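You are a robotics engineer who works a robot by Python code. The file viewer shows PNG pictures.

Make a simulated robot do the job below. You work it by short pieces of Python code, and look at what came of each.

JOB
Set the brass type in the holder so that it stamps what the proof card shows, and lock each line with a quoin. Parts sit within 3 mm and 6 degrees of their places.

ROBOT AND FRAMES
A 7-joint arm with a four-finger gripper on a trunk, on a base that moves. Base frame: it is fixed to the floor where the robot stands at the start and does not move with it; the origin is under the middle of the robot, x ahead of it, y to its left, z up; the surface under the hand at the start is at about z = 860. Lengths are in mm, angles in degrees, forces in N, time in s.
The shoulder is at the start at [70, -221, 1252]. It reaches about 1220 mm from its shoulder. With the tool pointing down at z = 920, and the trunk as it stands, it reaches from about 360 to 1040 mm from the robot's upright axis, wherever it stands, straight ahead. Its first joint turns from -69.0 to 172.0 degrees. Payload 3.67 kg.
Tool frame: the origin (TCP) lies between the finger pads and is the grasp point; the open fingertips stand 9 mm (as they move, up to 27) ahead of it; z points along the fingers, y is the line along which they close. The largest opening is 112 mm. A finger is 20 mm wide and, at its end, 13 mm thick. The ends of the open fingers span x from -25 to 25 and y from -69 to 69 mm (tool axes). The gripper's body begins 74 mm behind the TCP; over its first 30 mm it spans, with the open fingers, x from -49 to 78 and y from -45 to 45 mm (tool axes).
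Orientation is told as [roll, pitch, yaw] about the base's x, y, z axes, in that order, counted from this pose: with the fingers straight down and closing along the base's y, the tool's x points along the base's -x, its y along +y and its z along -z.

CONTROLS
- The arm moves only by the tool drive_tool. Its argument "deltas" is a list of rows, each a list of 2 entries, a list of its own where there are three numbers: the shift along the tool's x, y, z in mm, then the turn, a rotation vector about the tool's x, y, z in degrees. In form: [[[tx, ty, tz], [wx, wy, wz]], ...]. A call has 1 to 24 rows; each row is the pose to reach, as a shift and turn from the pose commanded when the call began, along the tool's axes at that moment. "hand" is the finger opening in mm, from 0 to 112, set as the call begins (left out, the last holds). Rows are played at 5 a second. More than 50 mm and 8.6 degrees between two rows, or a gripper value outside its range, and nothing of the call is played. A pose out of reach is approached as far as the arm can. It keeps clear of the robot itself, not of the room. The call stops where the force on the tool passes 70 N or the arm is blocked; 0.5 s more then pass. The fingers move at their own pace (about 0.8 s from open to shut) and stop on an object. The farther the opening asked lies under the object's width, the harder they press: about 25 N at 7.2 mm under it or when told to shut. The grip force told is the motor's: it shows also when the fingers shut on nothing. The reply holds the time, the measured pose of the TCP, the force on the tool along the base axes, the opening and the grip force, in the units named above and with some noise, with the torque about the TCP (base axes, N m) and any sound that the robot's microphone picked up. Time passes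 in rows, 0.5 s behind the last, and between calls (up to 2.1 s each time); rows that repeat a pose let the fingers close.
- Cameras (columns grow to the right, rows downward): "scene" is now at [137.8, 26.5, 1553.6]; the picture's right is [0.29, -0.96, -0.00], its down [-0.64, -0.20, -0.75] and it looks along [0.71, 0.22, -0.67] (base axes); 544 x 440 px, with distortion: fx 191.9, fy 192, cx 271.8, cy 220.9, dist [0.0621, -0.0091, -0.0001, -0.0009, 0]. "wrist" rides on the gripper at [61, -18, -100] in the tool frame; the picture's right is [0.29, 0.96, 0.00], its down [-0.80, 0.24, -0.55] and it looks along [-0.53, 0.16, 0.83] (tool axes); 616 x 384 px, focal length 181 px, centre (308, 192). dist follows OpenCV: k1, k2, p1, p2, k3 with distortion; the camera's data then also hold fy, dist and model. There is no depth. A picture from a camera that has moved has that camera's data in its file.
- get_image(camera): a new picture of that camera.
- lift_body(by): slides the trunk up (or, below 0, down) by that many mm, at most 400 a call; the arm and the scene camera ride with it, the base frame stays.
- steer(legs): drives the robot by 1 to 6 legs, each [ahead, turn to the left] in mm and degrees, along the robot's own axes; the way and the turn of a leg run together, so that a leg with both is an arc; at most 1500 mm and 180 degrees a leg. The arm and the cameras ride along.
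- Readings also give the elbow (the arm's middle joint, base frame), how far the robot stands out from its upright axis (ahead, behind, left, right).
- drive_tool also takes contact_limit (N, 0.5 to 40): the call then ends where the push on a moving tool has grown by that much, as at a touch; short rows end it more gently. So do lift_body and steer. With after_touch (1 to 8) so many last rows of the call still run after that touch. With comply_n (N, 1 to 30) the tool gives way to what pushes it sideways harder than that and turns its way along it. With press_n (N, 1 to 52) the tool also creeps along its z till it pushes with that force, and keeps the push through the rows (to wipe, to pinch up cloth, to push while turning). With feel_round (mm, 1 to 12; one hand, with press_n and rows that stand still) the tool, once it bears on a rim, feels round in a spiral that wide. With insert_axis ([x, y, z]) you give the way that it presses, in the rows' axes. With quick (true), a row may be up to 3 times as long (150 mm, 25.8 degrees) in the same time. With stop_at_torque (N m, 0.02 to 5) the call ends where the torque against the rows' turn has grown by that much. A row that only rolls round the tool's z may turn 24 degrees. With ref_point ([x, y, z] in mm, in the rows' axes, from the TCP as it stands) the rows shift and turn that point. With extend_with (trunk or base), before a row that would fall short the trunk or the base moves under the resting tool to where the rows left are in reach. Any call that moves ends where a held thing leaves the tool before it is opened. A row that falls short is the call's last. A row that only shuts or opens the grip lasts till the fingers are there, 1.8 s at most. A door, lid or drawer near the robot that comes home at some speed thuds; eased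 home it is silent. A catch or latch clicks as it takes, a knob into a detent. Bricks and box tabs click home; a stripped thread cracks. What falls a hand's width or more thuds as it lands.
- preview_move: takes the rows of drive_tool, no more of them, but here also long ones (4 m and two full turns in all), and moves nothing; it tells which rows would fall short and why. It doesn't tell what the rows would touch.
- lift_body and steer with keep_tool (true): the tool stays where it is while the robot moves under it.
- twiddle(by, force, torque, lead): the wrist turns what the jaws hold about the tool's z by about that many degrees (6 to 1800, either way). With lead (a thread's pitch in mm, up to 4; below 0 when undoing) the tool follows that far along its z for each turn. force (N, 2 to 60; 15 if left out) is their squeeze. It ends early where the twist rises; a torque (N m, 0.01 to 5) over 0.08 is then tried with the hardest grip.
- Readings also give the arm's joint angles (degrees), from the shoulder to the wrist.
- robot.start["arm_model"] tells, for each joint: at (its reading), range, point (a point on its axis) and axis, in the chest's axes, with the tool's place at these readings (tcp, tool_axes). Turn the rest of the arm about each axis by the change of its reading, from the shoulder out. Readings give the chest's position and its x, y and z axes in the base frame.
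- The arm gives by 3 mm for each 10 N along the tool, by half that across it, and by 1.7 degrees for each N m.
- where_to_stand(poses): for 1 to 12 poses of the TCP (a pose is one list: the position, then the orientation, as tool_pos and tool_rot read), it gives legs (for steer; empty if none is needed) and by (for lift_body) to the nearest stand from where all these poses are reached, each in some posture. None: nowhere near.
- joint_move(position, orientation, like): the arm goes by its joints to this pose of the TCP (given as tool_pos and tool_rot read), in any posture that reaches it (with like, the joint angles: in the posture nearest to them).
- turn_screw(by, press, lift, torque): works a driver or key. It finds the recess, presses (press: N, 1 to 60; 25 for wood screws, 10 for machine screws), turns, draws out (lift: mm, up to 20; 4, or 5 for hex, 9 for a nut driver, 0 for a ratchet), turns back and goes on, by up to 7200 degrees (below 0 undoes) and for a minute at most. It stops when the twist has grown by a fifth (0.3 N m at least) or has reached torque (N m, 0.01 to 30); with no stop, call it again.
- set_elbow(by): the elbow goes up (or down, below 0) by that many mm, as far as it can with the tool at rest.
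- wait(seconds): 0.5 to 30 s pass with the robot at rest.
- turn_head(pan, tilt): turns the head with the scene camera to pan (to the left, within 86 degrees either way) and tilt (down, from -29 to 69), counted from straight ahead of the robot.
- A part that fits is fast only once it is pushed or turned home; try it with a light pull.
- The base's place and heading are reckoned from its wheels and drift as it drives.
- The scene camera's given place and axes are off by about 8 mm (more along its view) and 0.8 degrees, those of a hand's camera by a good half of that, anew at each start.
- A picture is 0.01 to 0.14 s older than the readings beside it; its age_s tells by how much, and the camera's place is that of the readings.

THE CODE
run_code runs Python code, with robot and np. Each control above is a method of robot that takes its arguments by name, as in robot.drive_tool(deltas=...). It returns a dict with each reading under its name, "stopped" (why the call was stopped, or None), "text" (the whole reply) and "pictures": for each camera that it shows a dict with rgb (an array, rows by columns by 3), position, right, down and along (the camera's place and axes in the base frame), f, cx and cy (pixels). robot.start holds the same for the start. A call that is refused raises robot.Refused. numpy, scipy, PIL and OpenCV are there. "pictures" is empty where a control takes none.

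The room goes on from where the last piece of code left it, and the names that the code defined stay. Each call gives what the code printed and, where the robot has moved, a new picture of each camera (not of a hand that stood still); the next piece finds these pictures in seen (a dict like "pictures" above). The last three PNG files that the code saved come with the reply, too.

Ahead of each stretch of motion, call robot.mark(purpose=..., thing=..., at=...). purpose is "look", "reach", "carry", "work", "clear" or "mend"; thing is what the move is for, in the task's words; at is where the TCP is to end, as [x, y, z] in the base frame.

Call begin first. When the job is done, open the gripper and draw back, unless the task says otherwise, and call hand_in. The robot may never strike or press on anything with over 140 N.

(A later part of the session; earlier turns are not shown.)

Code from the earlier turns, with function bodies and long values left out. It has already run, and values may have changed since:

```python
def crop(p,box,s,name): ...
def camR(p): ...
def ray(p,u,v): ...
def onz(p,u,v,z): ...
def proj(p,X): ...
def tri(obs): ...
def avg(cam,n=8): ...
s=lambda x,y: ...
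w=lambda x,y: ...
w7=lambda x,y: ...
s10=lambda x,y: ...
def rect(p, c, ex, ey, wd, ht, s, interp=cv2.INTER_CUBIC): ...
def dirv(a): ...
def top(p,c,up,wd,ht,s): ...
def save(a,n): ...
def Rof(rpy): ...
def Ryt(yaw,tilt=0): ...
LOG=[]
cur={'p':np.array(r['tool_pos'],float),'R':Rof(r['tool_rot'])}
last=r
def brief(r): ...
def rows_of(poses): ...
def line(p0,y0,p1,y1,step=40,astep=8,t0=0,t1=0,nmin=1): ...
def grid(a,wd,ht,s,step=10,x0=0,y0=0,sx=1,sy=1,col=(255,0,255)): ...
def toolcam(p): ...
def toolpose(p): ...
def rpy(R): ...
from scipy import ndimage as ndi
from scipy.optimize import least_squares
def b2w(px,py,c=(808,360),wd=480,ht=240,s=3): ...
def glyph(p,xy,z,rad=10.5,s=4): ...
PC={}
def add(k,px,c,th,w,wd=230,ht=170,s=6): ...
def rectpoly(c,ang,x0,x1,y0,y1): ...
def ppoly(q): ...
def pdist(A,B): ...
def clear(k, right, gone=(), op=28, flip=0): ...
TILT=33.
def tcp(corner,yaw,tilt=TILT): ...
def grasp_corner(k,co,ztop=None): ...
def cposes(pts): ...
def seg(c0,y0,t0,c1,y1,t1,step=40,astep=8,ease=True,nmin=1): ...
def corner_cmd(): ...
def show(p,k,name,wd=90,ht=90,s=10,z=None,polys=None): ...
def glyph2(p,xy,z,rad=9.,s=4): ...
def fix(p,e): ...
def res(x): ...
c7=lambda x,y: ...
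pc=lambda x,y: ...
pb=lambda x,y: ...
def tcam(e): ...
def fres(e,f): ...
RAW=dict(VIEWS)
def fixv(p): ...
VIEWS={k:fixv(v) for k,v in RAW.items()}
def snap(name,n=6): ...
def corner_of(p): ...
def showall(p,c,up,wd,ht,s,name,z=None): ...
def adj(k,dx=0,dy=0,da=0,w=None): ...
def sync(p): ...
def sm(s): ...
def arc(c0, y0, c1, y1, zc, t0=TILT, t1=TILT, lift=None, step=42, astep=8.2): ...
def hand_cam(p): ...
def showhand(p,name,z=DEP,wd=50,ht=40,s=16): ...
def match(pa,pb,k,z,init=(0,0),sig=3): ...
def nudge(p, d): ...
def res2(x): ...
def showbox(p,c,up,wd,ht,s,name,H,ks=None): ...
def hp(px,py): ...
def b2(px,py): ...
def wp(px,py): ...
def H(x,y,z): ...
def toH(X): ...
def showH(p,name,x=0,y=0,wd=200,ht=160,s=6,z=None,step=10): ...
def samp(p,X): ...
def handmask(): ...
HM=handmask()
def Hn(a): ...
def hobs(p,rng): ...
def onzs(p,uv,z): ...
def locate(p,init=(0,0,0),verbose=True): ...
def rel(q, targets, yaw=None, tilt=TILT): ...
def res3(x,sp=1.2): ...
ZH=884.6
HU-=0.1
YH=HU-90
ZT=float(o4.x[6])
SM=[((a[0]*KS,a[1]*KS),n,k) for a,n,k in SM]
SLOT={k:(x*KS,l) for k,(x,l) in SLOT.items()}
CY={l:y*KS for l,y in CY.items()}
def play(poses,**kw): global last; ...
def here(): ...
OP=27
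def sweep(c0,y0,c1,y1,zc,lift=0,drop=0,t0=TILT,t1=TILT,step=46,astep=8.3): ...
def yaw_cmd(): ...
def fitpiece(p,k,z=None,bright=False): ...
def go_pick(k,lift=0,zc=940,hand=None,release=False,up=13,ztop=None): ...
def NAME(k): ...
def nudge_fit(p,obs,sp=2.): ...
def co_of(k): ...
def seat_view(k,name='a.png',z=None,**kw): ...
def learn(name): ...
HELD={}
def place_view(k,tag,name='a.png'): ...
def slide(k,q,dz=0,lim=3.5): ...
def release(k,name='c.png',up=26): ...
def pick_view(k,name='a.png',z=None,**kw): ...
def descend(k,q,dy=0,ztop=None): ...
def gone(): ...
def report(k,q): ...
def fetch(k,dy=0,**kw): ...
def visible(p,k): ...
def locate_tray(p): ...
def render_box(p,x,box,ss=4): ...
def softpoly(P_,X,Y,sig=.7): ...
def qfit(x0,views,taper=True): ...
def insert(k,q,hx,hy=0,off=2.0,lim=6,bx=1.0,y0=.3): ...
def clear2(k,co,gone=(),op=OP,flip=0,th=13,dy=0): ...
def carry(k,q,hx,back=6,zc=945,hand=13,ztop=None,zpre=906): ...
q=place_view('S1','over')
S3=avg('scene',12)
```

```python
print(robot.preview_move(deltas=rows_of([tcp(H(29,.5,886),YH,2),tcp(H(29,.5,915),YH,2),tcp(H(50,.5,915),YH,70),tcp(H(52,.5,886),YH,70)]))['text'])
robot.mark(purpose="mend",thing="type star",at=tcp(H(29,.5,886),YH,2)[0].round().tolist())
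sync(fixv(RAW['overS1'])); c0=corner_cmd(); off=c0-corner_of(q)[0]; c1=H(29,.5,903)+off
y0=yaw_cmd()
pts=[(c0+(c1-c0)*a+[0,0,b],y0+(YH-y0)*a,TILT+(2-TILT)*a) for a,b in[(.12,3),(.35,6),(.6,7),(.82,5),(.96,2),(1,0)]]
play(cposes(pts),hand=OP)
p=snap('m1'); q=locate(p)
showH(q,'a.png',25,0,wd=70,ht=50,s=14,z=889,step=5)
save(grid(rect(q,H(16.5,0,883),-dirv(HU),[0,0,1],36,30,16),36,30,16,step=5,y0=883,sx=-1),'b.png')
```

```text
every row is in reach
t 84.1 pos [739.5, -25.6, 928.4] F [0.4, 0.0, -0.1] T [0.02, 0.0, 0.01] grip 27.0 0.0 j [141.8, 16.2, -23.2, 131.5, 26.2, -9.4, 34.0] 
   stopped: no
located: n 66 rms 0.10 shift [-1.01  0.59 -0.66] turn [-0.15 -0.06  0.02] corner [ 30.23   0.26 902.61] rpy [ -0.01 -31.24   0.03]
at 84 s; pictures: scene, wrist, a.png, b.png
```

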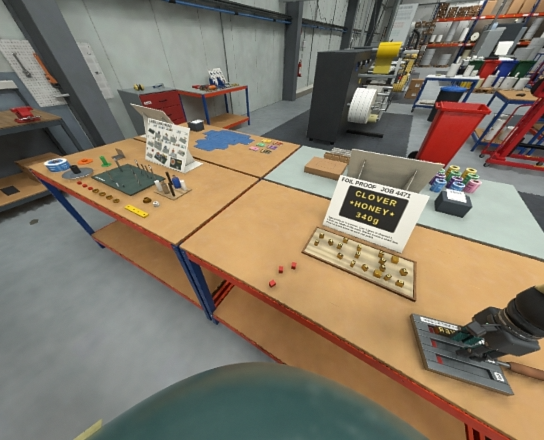

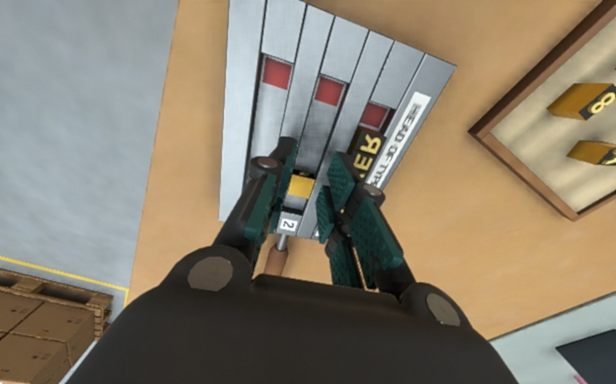

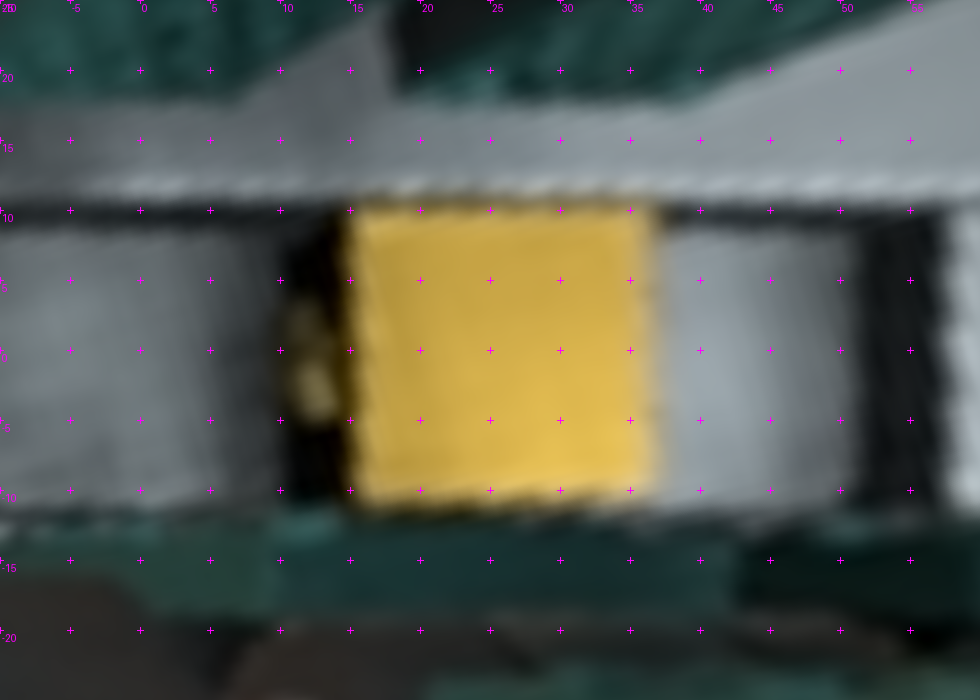

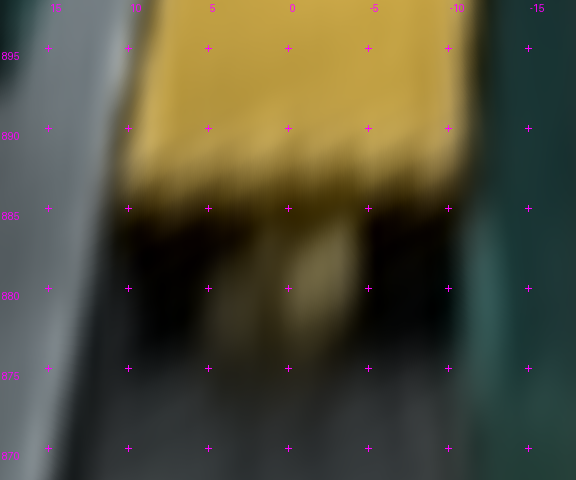

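```python
def relT(q,targets):
    off=corner_cmd()-corner_of(q)[0]; yw=yaw_cmd()
    return cposes([(np.array(t)+off,yw,tl) for t,tl in targets])
play(relT(q,[(H(29.5,.1,z),1.5) for z in(896,890,887,885.5,884.3,883.3)]),contact_limit=3)
p=snap('m2'); q=locate(p)
showH(q,'a.png',25,0,wd=70,ht=50,s=12,z=888.2,step=5)
```

```text
t 85.8 pos [738.0, -24.1, 913.1] F [0.0, 0.2, 1.7] T [-0.08, 0.02, 0.0] grip 27.0 0.1 j [140.0, 17.1, -22.1, 131.4, 26.4, -7.1, 34.0] 
   stopped: stopped in row 5: the force on the tool changed by as much as was asked; the commanded pos
located: n 64 rms 0.10 shift [ 0.21 -0.84 -0.06] turn [-0.27 -0.24  0.08] corner [ 28.18   0.12 887.44] rpy [  0.06 -31.96   0.13]
at 86 s; pictures: scene, wrist, a.png
```

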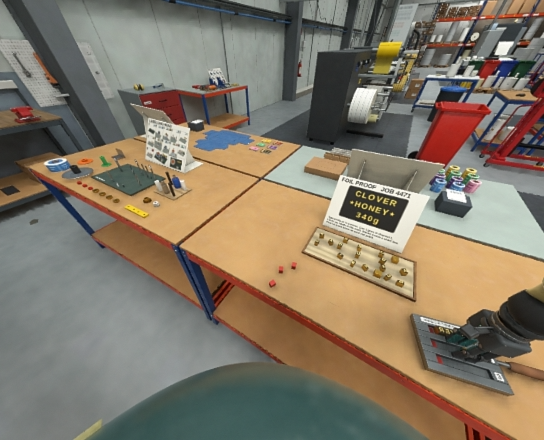

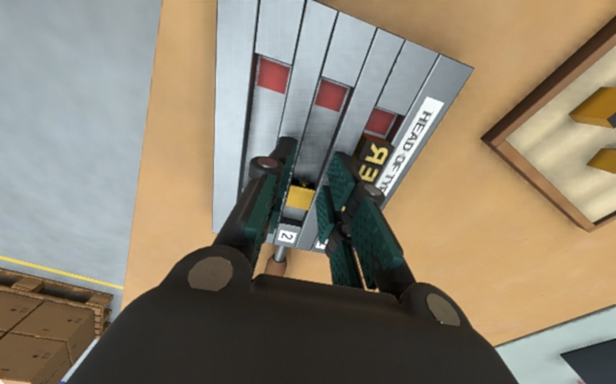

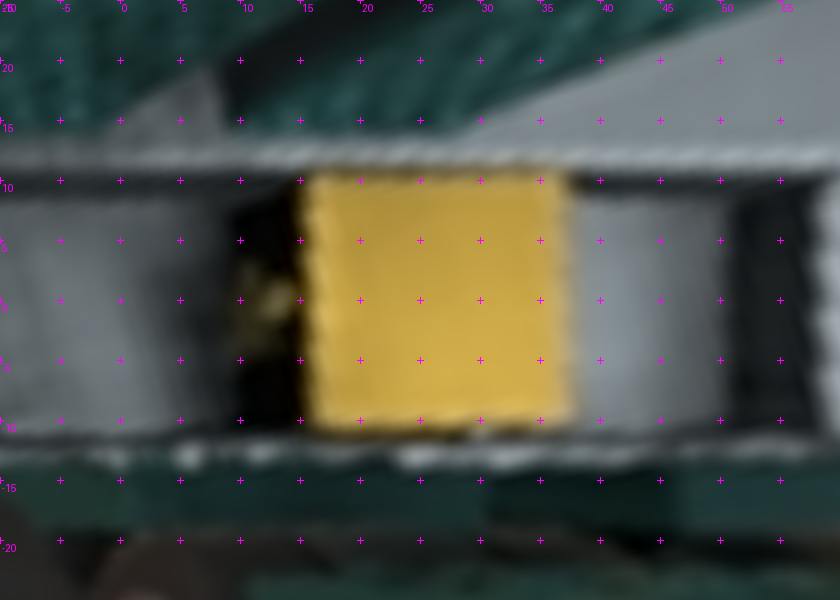

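```python
c=toH(corner_of(q)[0]); PIV=np.array([37.2,875.8]); ARM=np.array([c[0],c[2]])-PIV; T0=1.5
def tip_pose(a,px,pz,y=.2):
    s,c_=np.sin(np.radians(a)),np.cos(np.radians(a)); v=np.array([ARM[0]*c_+ARM[1]*s,-ARM[0]*s+ARM[1]*c_])
    return (H(px+v[0],y,pz+v[1]),T0+a)
play([here()]+relT(q,[tip_pose(0,37.2,877),tip_pose(4,37.2,877.6),tip_pose(9,37.5,877.8),tip_pose(14,38,877.8),tip_pose(19,38.5,877.8),tip_pose(24,39,877.8)]),hand=13)
p=snap('m3'); q=locate(p); print('want',toH(tip_pose(24,39,877.8)[0]))
crop(p,(255,145,355,245),7,'a.png')
```

```text
t 87.4 pos [741.1, -22.9, 919.1] F [-0.4, 0.4, -0.3] T [-0.09, -0.03, -0.02] grip 13.1 0.0 j [141.3, 19.9, -22.8, 130.1, 25.3, -11.1, 32.7] 
   stopped: stopped in row 5: the held thing left the tool; the commanded pose is now the measured one
located: n 65 rms 0.11 shift [ 1.59 -3.38 -0.63] turn [ 0.05  0.01 -0.12] corner [ 29.53   1.99 888.51] rpy [  0.11 -27.51   0.25]
want [ 35.49   0.2  892.1 ]
at 87 s; pictures: scene, wrist, a.png
```

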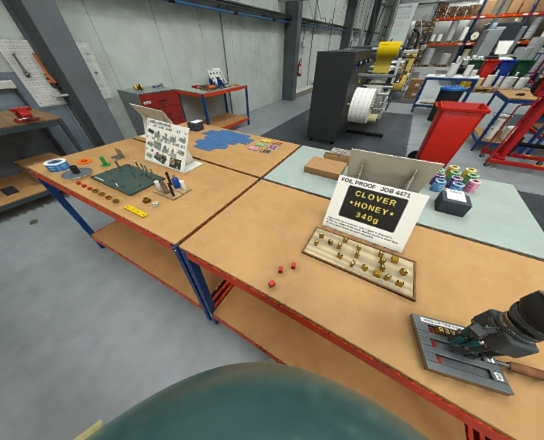

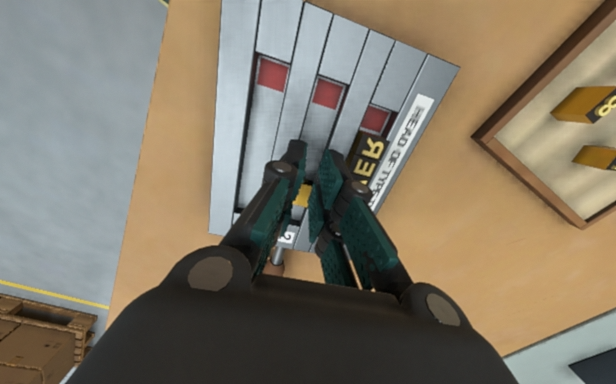

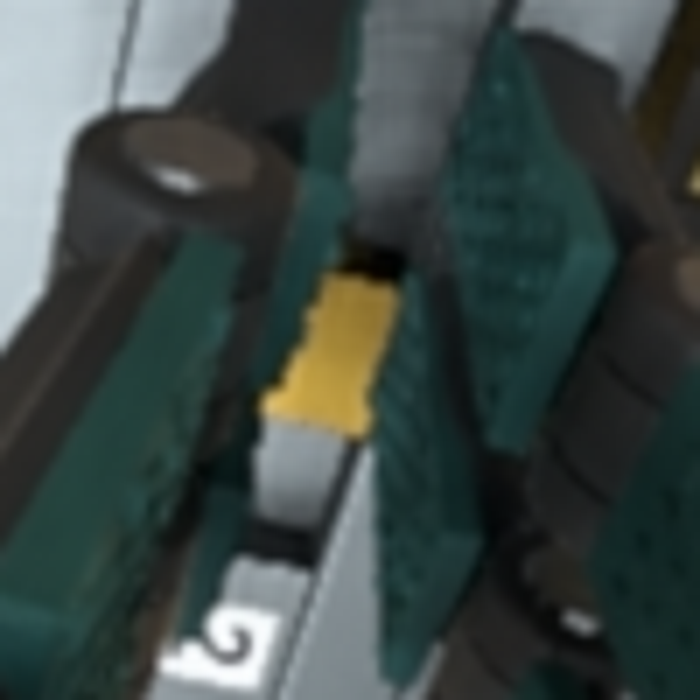

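```python
sync(p); c0=corner_cmd(); off=c0-corner_of(q)[0]; r0=rpy(cur['R']); y0,t0=r0[2],r0[1]
c1=H(26,4.9,904)+off*.5
robot.mark(purpose="mend",thing="type star",at=tcp(H(26,4.9,880),HU)[0].round().tolist())
pts=[(c0+[0,0,8],y0,t0),(c0+[0,0,24],y0,t0+3)]
n=13
for i in range(1,n+1):
    a=i/n; pts.append((np.r_[c0[:2]+(c1[:2]-c0[:2])*a,916 if i<n-1 else (912 if i==n-1 else 908)],y0+(HU-y0)*a,t0+3+(TILT-t0-3)*min(1,a*1.3)))
pts.append((c1,HU,TILT))
print(robot.preview_move(deltas=rows_of(cposes(pts)))['text'])
play(cposes(pts[:1])); play(cposes(pts[1:]),hand=30)
p=snap('m4'); q=locate(p)
showH(q,'a.png',25,0,wd=70,ht=50,s=12,z=888.2,step=5)
```

```text
every row is in reach
t 88.6 pos [740.3, -24.4, 924.9] F [1.0, 0.3, 0.6] T [0.0, 0.02, 0.01] grip 13.5 0.1 j [142.1, 19.2, -23.3, 130.3, 25.3, -11.9, 32.8] 
   stopped: no
t 92.1 pos [750.8, -43.1, 940.6] F [0.0, -1.2, -0.2] T [-0.02, -0.02, 0.01] grip 30.3 0.1 j [135.0, 16.9, -16.6, 116.3, -18.2, -47.6, -9.6] 
   stopped: no
located: n 51 rms 0.18 shift [-0.57 -0.64  1.08] turn [-0.1   0.33 -0.08] corner [ 27.22   5.14 905.98] rpy [-0.03 -0.06 89.94]
at 92 s; pictures: scene, wrist, a.png
```

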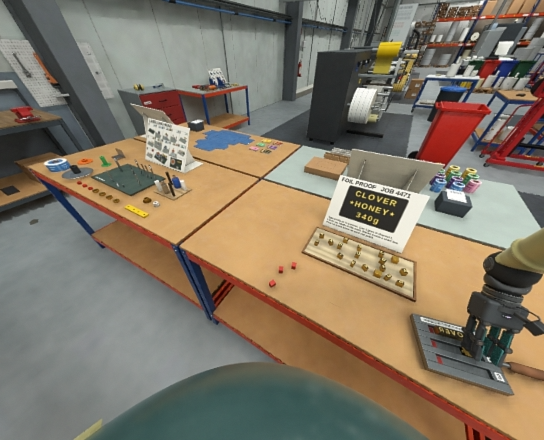

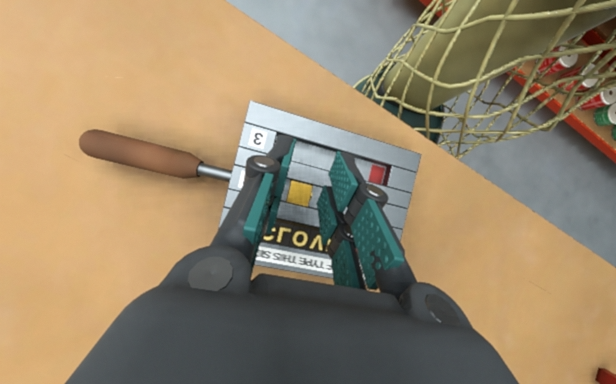

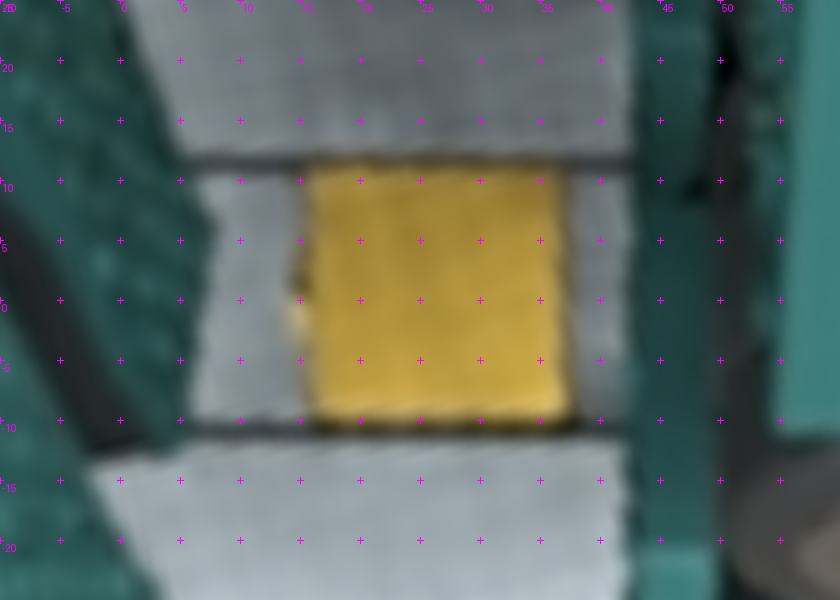

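```python
play(rel(q,[H(26,4.7,z) for z in(896,889,885,882,880.3)]),contact_limit=4)
p=snap('m5'); q=locate(p)
showH(q,'a.png',25,0,wd=70,ht=50,s=12,z=888.2,step=5)
```

```text
t 94.4 pos [749.5, -41.7, 912.4] F [0.2, 0.5, 0.2] T [-0.04, 0.0, 0.01] grip 30.3 0.0 j [131.9, 17.3, -15.9, 115.6, -18.1, -45.4, -9.1] 
   stopped: no
located: n 63 rms 0.20 shift [ 0.23 -0.65  1.34] turn [ 0.14  0.24 -0.09] corner [ 25.43   3.78 879.08] rpy [ 0.17 -0.32 89.92]
at 94 s; pictures: scene, wrist, a.png
```

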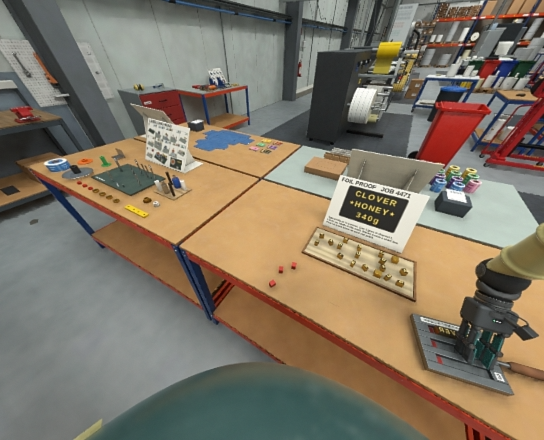

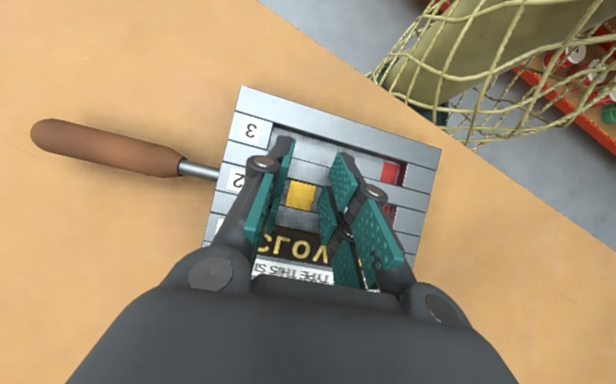

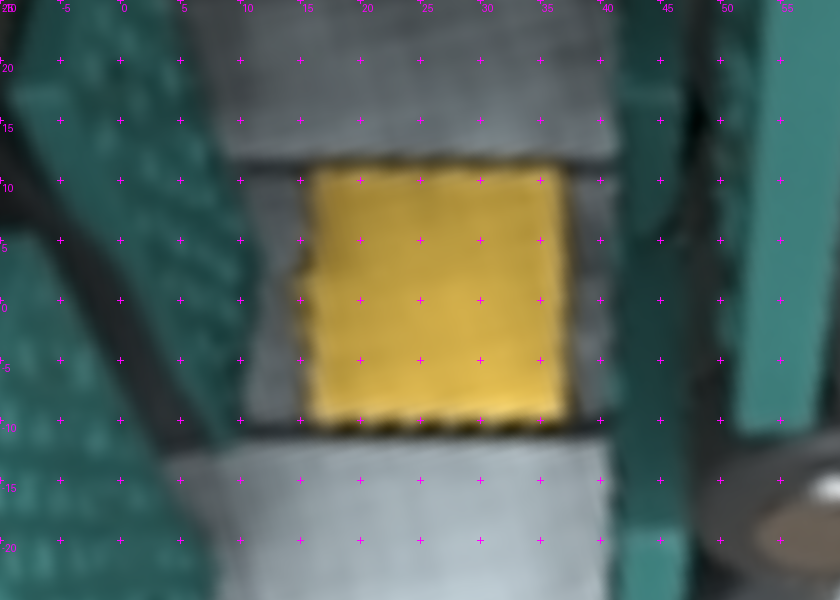

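```python
c=toH(corner_of(q)[0]); y1=c[1]-20.7
robot.mark(purpose="mend",thing="type star",at=tcp(H(26,y1,888),HU)[0].round().tolist())
play([here()]+rel(q,[H(c[0],c[1],c[2]+3),H(c[0],c[1],c[2]+8),H(c[0],c[1],c[2]+13),H(c[0],c[1]-4,c[2]+15),H(c[0],c[1]-12,c[2]+15),H(c[0],y1+2,c[2]+14),H(c[0],y1,c[2]+13)]),hand=15)
p=snap('m6'); q=locate(p)
showH(q,'a.png',25,-15,wd=70,ht=50,s=12,z=901,step=5)
```

```text
t 96.5 pos [734.2, -55.6, 927.0] F [-0.5, 0.2, -0.3] T [-0.01, -0.03, -0.01] grip 23.2 24.6 j [134.2, 17.1, -17.4, 118.5, -18.5, -44.6, -9.5] 
   stopped: no
located: n 38 rms 0.21 shift [-0.97 -0.4   1.21] turn [-0.02  0.13 -0.12] corner [ 25.82 -15.69 893.65] rpy [-0.09 -0.35 89.76]
at 97 s; pictures: scene, wrist, a.png
```

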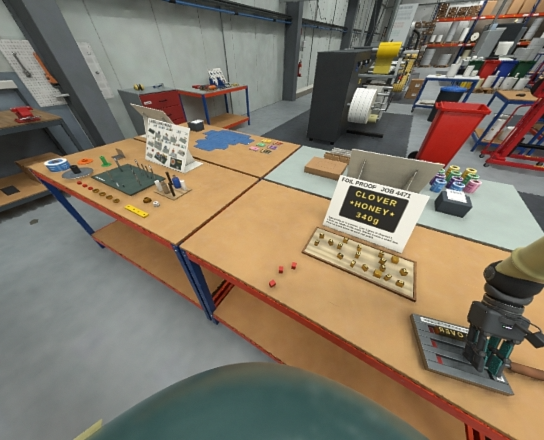

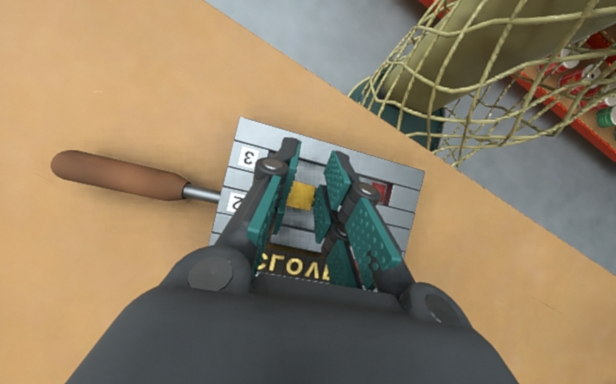

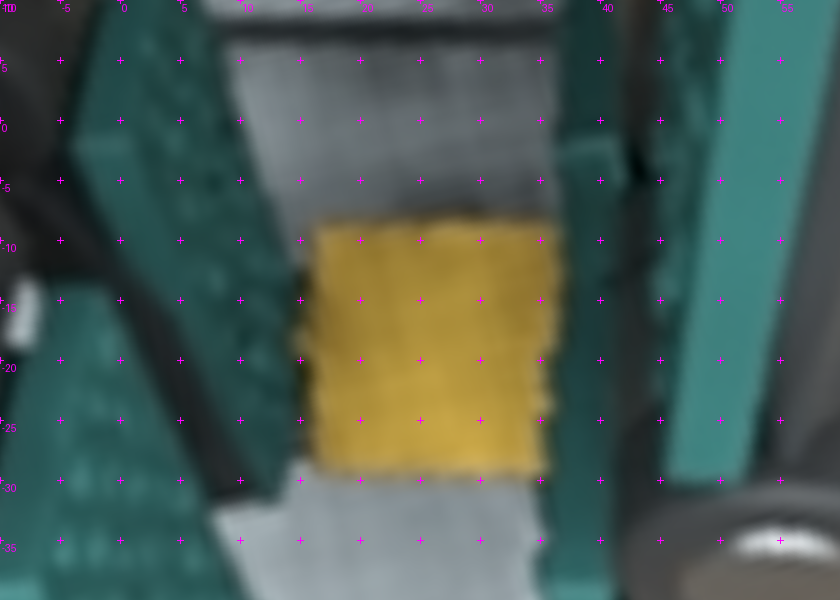

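```python
play(rel(q,[H(25.8,-16.9,z) for z in(891,889.3,888,886.8)]),contact_limit=3)
p=snap('m7'); q=locate(p)
showH(q,'a.png',25,-15,wd=70,ht=50,s=10,z=897,step=5)
```

```text
t 97.7 pos [733.1, -54.8, 923.5] F [-1.4, -0.3, 2.1] T [0.0, 0.05, 0.01] grip 23.2 24.4 j [133.9, 17.2, -17.4, 118.5, -18.6, -44.2, -9.5] 
   stopped: stopped in row 3: the force on the tool changed by as much as was asked; the commanded pos
located: n 39 rms 0.22 shift [-0.12  0.35  0.53] turn [-0.07  0.25 -0.1 ] corner [ 25.79 -17.   889.65] rpy [ 0.02 -0.07 89.84]
at 98 s; pictures: scene, wrist, a.png
```

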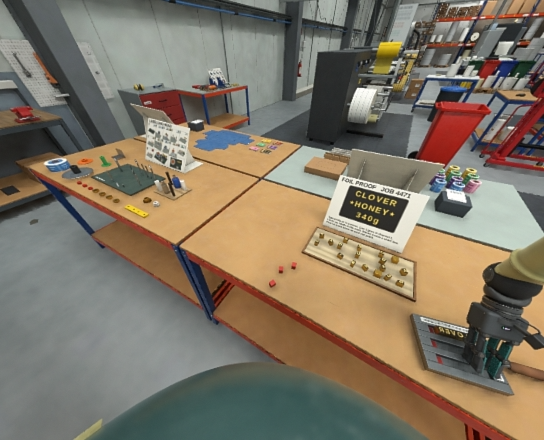

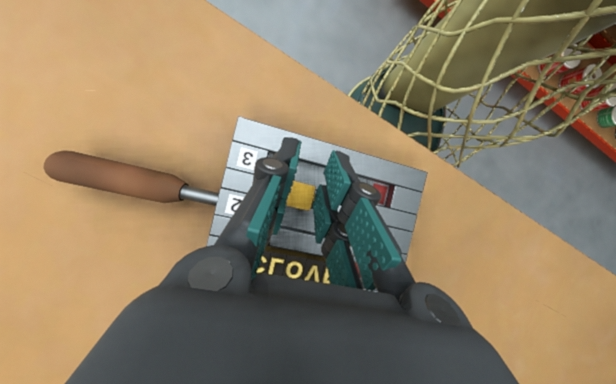

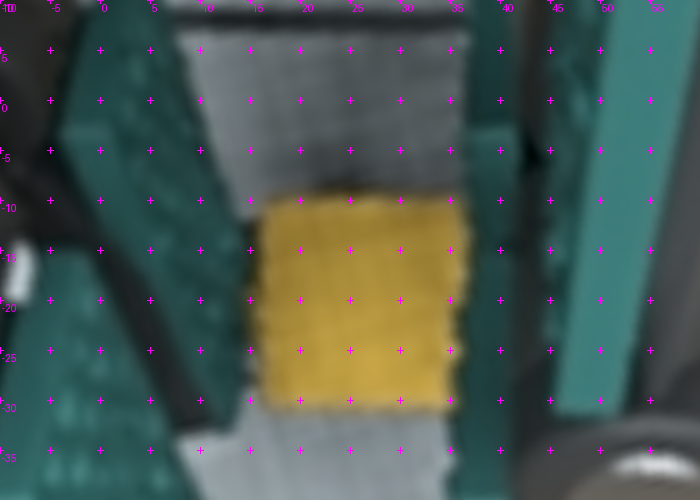

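```python
c0=corner_cmd(); off=c0-corner_of(q)[0]; y0=yaw_cmd(); c1=H(27,-20,908)+off*.5
robot.mark(purpose="mend",thing="type star",at=tcp(H(27,-20,888),YH,-2)[0].round().tolist())
pts=[(c0,y0,TILT),(c0+[0,0,8],y0,TILT),(c0+[0,0,24],y0,TILT)]
n=13
for i in range(1,n+1):
    a=i/n; pts.append((np.r_[c0[:2]+(c1[:2]-c0[:2])*a,918 if i<n-1 else (916 if i==n-1 else 913)],y0+(YH-y0)*a,TILT+(-2-TILT)*a))
pts.append((c1,YH,-2))
play(cposes(pts),hand=30)
p=snap('m8'); q=locate(p)
showH(q,'a.png',25,-18,wd=70,ht=50,s=12,z=897.3,step=5)
save(grid(rect(q,H(14.5,-20,891),-dirv(HU),[0,0,1],36,30,16),36,30,16,step=5,y0=891,x0=-20,sx=-1),'b.png')
```

```text
t 101.8 pos [721.1, -34.4, 933.6] F [-0.9, -0.1, -0.4] T [0.0, 0.01, 0.01] grip 29.5 0.0 j [142.4, 14.1, -23.2, 135.4, 26.2, -4.1, 35.4] 
   stopped: no
located: n 64 rms 0.34 shift [-0.74  0.36  4.11] turn [-1.83 -1.76  0.2 ] corner [ 25.73 -21.08 912.73] rpy [  0.42 -37.61  -0.07]
at 102 s; pictures: scene, wrist, a.png, b.png
```

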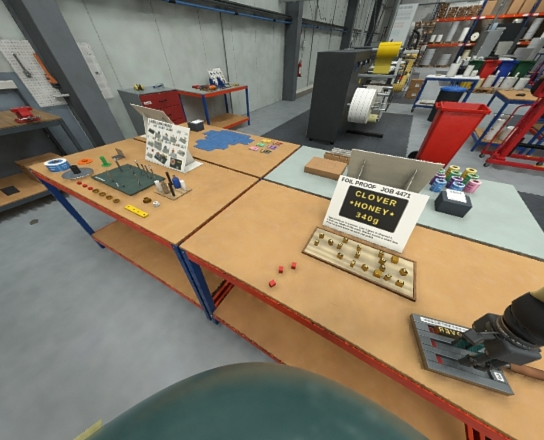

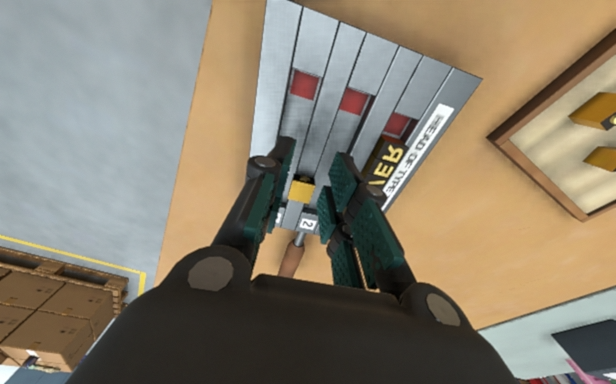

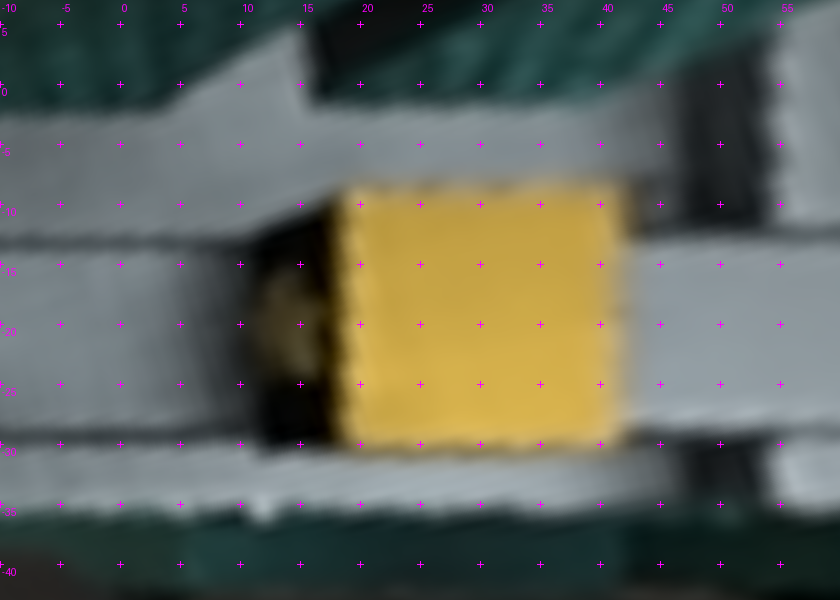

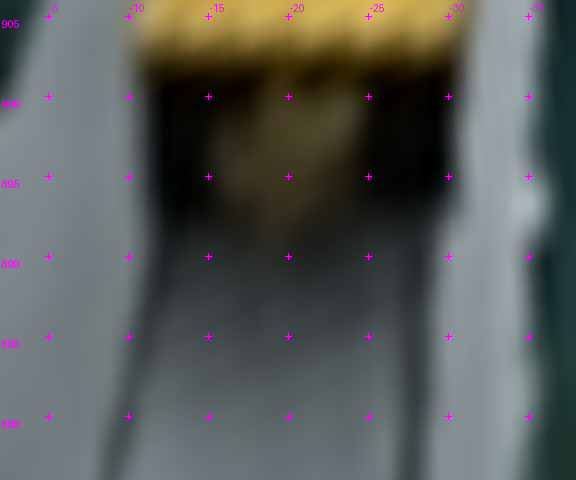

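```python
showH(p,'a.png',0,0,wd=210,ht=170,s=5)
print([(tuple(np.round(a,0)),k,e) for a,k,e in q['res'] if abs(e)>.35]); print(toH(corner_of(p)[0]),corner_of(p)[1])
```

```text
[((np.float64(-67.0), np.float64(29.0)), 'v', 0.36), ((np.float64(-83.0), np.float64(-72.0)), 'e', -0.4), ((np.float64(-64.0), np.float64(76.0)), 'e', 0.48), ((np.float64(-54.0), np.float64(76.0)), 'e', 0.88), ((np.float64(-44.0), np.float64(76.0)), 'e', 1.1), ((np.float64(-34.0), np.float64(76.0)), 'e', -1.32), ((np.float64(-24.0), np.float64(76.0)), 'e', -1.1), ((np.float64(-15.0), np.float64(76.0)), 'e', -0.85), ((np.float64(-5.0), np.float64(76.0)), 'e', -0.61)]
[ 25.39 -20.92 907.47] [  0.21  -2.09 -50.91]
at 102 s; pictures: a.png
```

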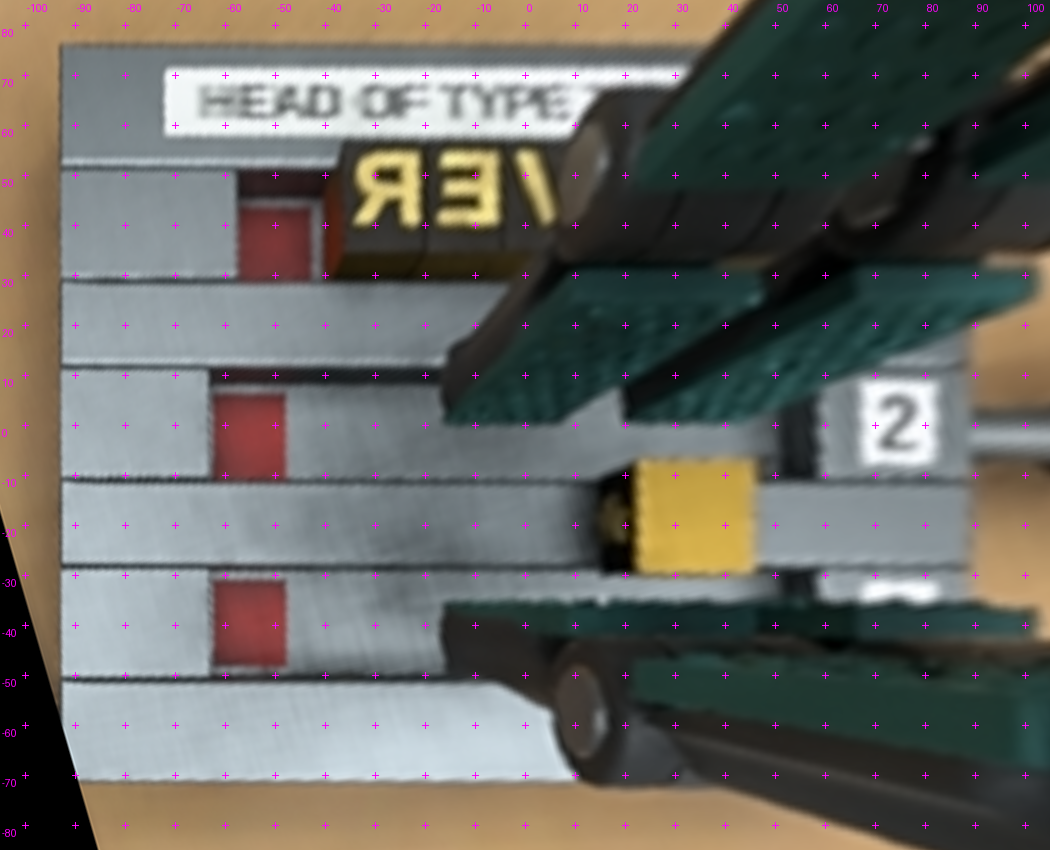

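```python
def hobs(p,rng):
    out=[]; t=np.arange(-rng,rng+.01,.2); al=np.arange(-2,2.1,1)
    for pt,nn,kind in SM:
        P0=H(*pt,ZH); N=Hn(nn); T=np.cross([0,0,1],N)
        a,uv=samp(p,P0+t[:,None,None]*N+al[None,:,None]*T)
        if uv.min()<2 or uv[:,0].max()>613 or uv[:,1].max()>381 or HM[uv[:,1].astype(int),uv[:,0].astype(int)].any(): continue
        a=a.mean(1)
        if kind=='v':
            g=a.mean(1); i=g.argmin()
            if i<6 or i>len(t)-7 or (a[:,0]-a[:,2]).max()>15: continue
            d=ndi.gaussian_filter1d(g,2.5,order=2); i=np.argmax(d[5:-5])+5
            if min(g[0],g[-1])-g.min()<12: continue
        else:
            g=(a[:,0]-a[:,2])
            if g[0]>5 or g[-1]-g[0]<25: continue
            d=np.abs(ndi.gaussian_filter1d(g if rng>2.8 else a[:,2],2.5,order=1)); i=np.argmax(d[3:-3])+3
        den=d[i-1]-2*d[i]+d[i+1]
        off=t[i]+.2*np.clip(.5*(d[i-1]-d[i+1])/den,-1,1) if den<0 else t[i]
        out.append((pt,nn,kind,proj(p,P0+off*N)[0]))
    return out
def locate(p,init=(0,0,0),verbose=True):
    d=np.r_[init,0,0,0.]
    for rng in(5,3,2.6):
        ob=hobs(nudge(p,d),rng); UV=np.array([o[3] for o in ob]); P0=np.array([H(*o[0],ZH) for o in ob]); N=np.array([Hn(o[1]) for o in ob]); W=np.array([.12 if o[2]=='v' else .2 for o in ob])
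        er=lambda d:((onzs(nudge(p,d),UV,ZH)-P0)*N).sum(1)
        def f(d): e=er(d)/W; return np.r_[e/(1+(e/1.5)**2)**.25,d[:3]/2.5,d[3:]/.12]
        d=least_squares(f,d).x
    q=nudge(p,d); q['res']=[(b[0],b[2],round(float(e),2)) for b,e in zip(ob,er(d))]
    if verbose: print('located: n',len(ob),'rms %.2f'%np.std(er(d)),'shift',d[:3],'turn',d[3:],'corner',toH(corner_of(q)[0]),'rpy',corner_of(q)[1]-[0,TILT,YH])
    return q
for v in ['inL','inO1','in2V','inE2','inR','m2']: locate(VIEWS[v])
q=locate(p)
showH(q,'a.png',25,-18,wd=70,ht=50,s=10,z=897.3,step=5)
```

```text
located: n 77 rms 0.14 shift [ 0.31 -0.27  0.49] turn [-0.25  0.05  0.06] corner [ 29.79  40.49 887.96] rpy [-0.67 -0.15 -0.19]
located: n 75 rms 0.13 shift [0.29 0.27 1.86] turn [-0.2  -0.04  0.03] corner [ 18.01  40.09 888.04] rpy [-0.45  0.08 -0.39]
located: n 69 rms 0.16 shift [ 0.64 -1.57  0.59] turn [-0.17  0.01 -0.13] corner [ -0.61  40.47 886.69] rpy [-0.44 -0.16  0.01]
located: n 61 rms 0.14 shift [-0.04 -0.46  0.69] turn [-0.15 -0.01 -0.15] corner [-16.68  40.11 886.71] rpy [-0.29 -0.11  0.07]
located: n 50 rms 0.15 shift [ 0.38 -0.01  0.03] turn [-0.12  0.01 -0.05] corner [-28.1   39.98 887.23] rpy [-0.36  0.01  0.15]
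located: n 64 rms 0.11 shift [ 0.21 -0.95 -0.2 ] turn [-0.15 -0.17  0.05] corner [ 28.2    0.05 887.24] rpy [  0.07 -31.82   0.09]
located: n 64 rms 0.28 shift [ 0.48 -1.38  1.18] turn [-0.1 -0.1  0. ] corner [ 26.82 -21.42 908.72] rpy [  0.23 -35.23  -0.26]
at 102 s; pictures: a.png
```

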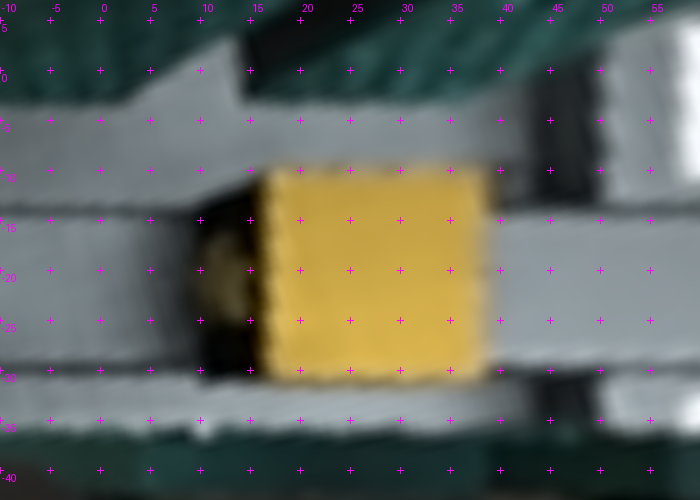

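```python
play(relT(q,[(H(26.3,-20.3,z),-2) for z in(902,895,890.5,888.3)]),contact_limit=4)
p=snap('m9'); q=locate(p)
showH(q,'a.png',25,-18,wd=70,ht=50,s=10,z=897.5,step=5)
```

```text
t 103.0 pos [720.4, -33.8, 912.4] F [-0.1, 0.4, -0.9] T [0.01, 0.04, -0.03] grip 29.5 0.1 j [140.0, 15.8, -21.9, 134.5, 26.2, -2.1, 35.3] 
   stopped: no
located: n 62 rms 0.26 shift [-0.35 -1.41 -0.68] turn [ 0.09  0.12 -0.07] corner [ 25.93 -19.51 888.02] rpy [  0.16 -34.88  -0.34]
at 103 s; pictures: scene, wrist, a.png
```

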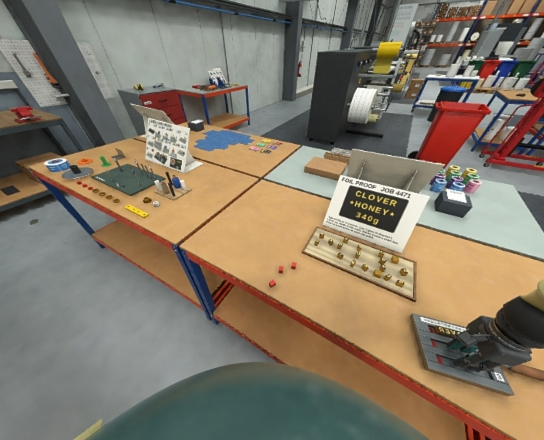

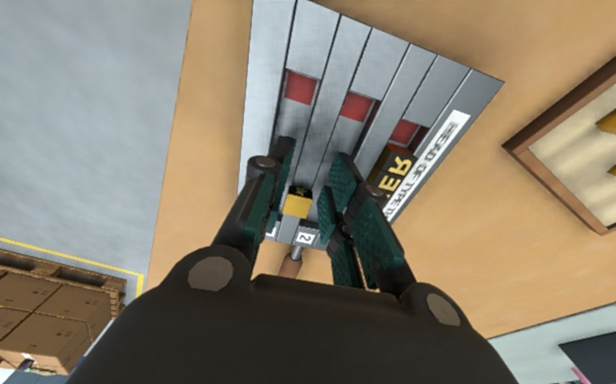

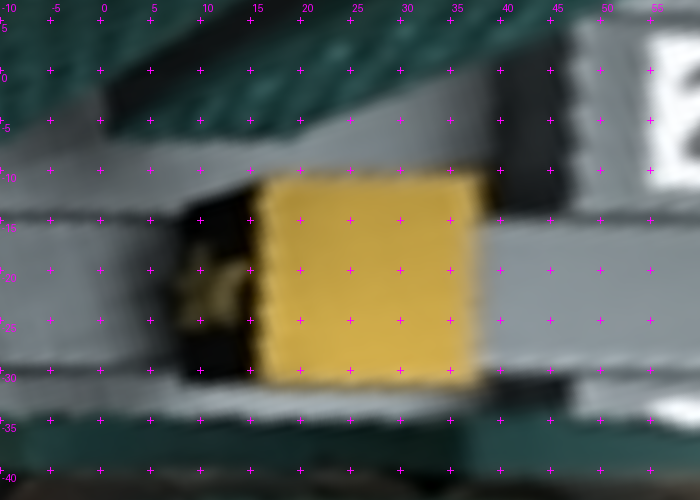

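```python
c=toH(corner_of(q)[0])
robot.mark(purpose="mend",thing="type star",at=tcp(H(44,.5,888),YH,70)[0].round().tolist())
T=[(H(c[0],c[1],c[2]+4),-2),(H(c[0],c[1],c[2]+10),0)]
n=13
for i in range(1,n+1):
    a=sm(i/n)*.4+.6*i/n; T.append((H(c[0]+(43-c[0])*a,c[1]+(.5-c[1])*a,c[2]+10+(906-c[2]-10)*min(1,a*3)),70*a))
play([here()]+relT(q,T),hand=13)
p=snap('m10'); q=locate(p)
crop(p,(240,130,380,270),6,'a.png')
S3=avg('scene',8); crop(S3,(440,300,544,390),8,'b.png')
```

```text
t 107.0 pos [771.6, -65.8, 937.4] F [0.5, 0.0, -0.5] T [-0.01, 0.02, -0.02] grip 21.1 25.0 j [140.7, 57.2, -21.7, 103.5, 19.6, -72.5, 26.4] 
   stopped: no
located: n 45 rms 0.39 shift [ 0.59 -1.15  0.76] turn [-0.24  0.02 -0.35] corner [ 44.16   0.16 905.22] rpy [-0.22 36.63 -0.6 ]
at 107 s; pictures: scene, wrist, a.png, b.png
```

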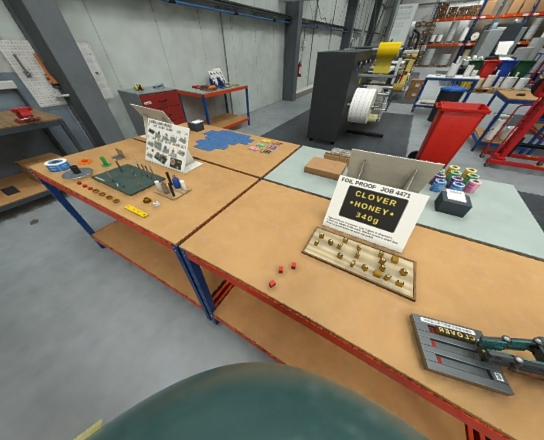

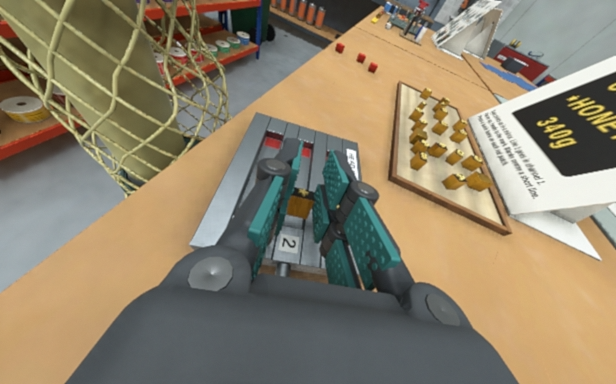

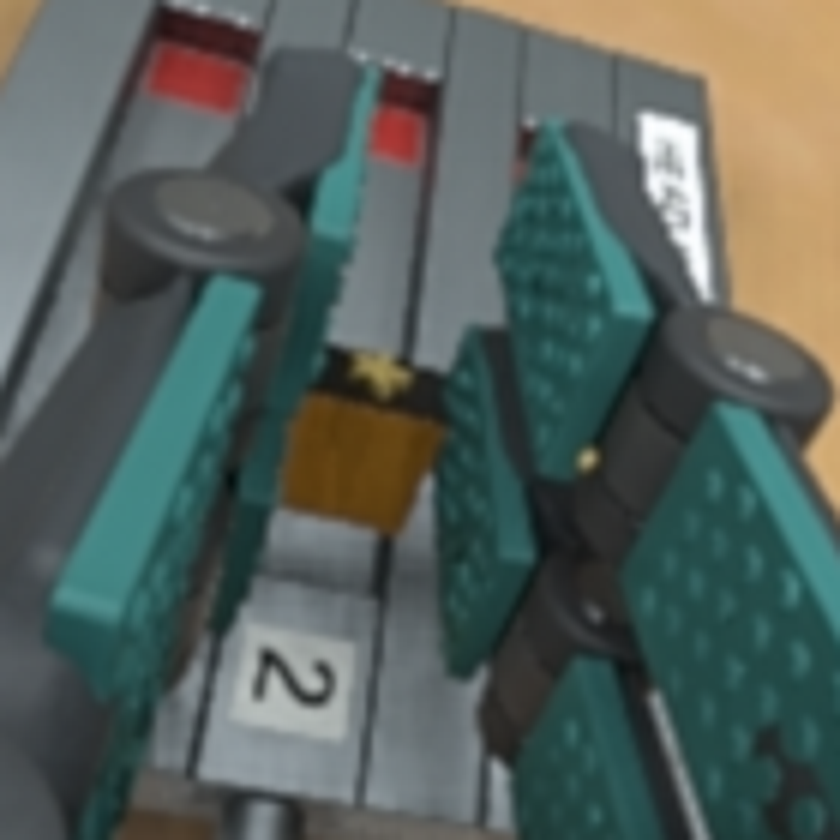

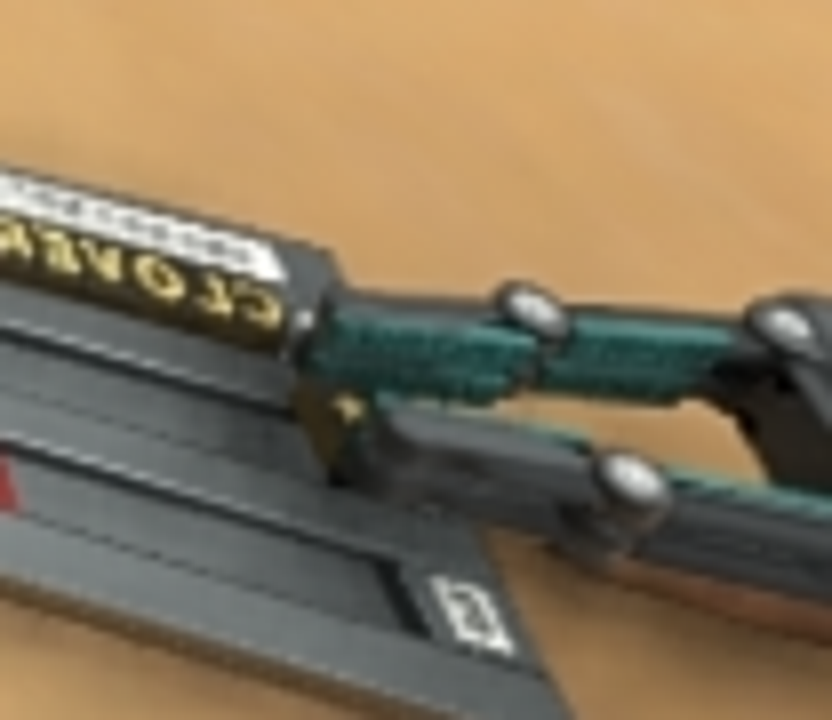

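```python
SM0=list(SM)
_hobs=hobs
def hobs(p,rng):
    global SM
    c=toH(p['position'])[:2]
    SM=[m for m in SM0 if m[2]=='v' or (c-np.array(m[0]))@np.array(m[1])<6]
    return _hobs(p,rng)
q=locate(p); cc=corner_of(q)[0]
ax=np.radians(18.4); upv=-Hn((1,0))*np.sin(ax)+np.array([0,0,np.cos(ax)]); rv=Hn((1,0))*np.cos(ax)+np.array([0,0,np.sin(ax)])
ctr=cc+upv*11.4+rv*(6.4-3)
a=grid(rect(q,ctr,rv,dirv(HU),30,30,18),30,30,18,step=5)
b=grid(rect(q,cc+rv*9.8,dirv(HU),upv,36,30,18),36,30,18,step=5)
save(np.hstack([a,b]),'a.png')
showH(q,'b.png',65,0,wd=60,ht=40,s=12,step=5)
```

```text
located: n 45 rms 0.39 shift [ 0.59 -1.15  0.76] turn [-0.24  0.02 -0.35] corner [ 44.16   0.16 905.22] rpy [-0.22 36.63 -0.6 ]
at 107 s; pictures: a.png, b.png
```

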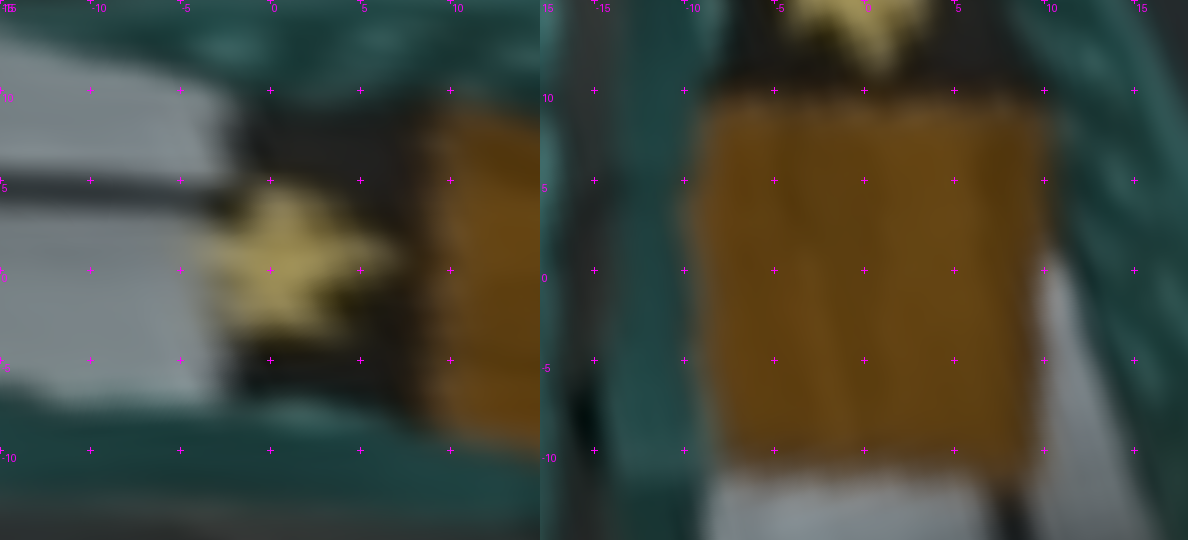

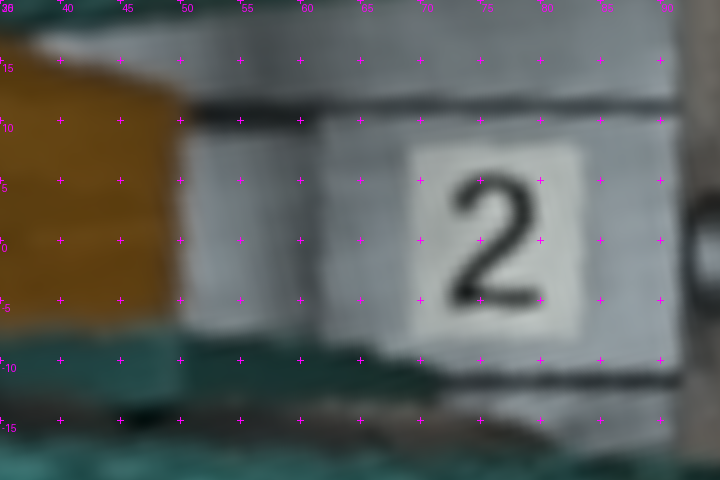

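```python
play(relT(q,[(H(44.8,.45,z),70) for z in(900,897,894.5,892,890,888.5,887.3)]),contact_limit=4)
p=snap('m11'); q=locate(p)
showH(q,'b.png',65,0,wd=60,ht=40,s=12,step=5)
```

```text
t 108.8 pos [774.3, -66.7, 919.2] F [-0.4, -0.4, -0.5] T [0.0, 0.01, -0.02] grip 21.1 25.0 j [137.8, 58.3, -19.7, 102.2, 19.2, -72.2, 26.0] 
   stopped: no
located: n 54 rms 0.49 shift [ 0.94 -1.35 -0.52] turn [-0.26  0.07 -0.35] corner [ 46.18   0.38 887.45] rpy [-0.34 36.85 -0.78]
at 109 s; pictures: scene, wrist, b.png
```

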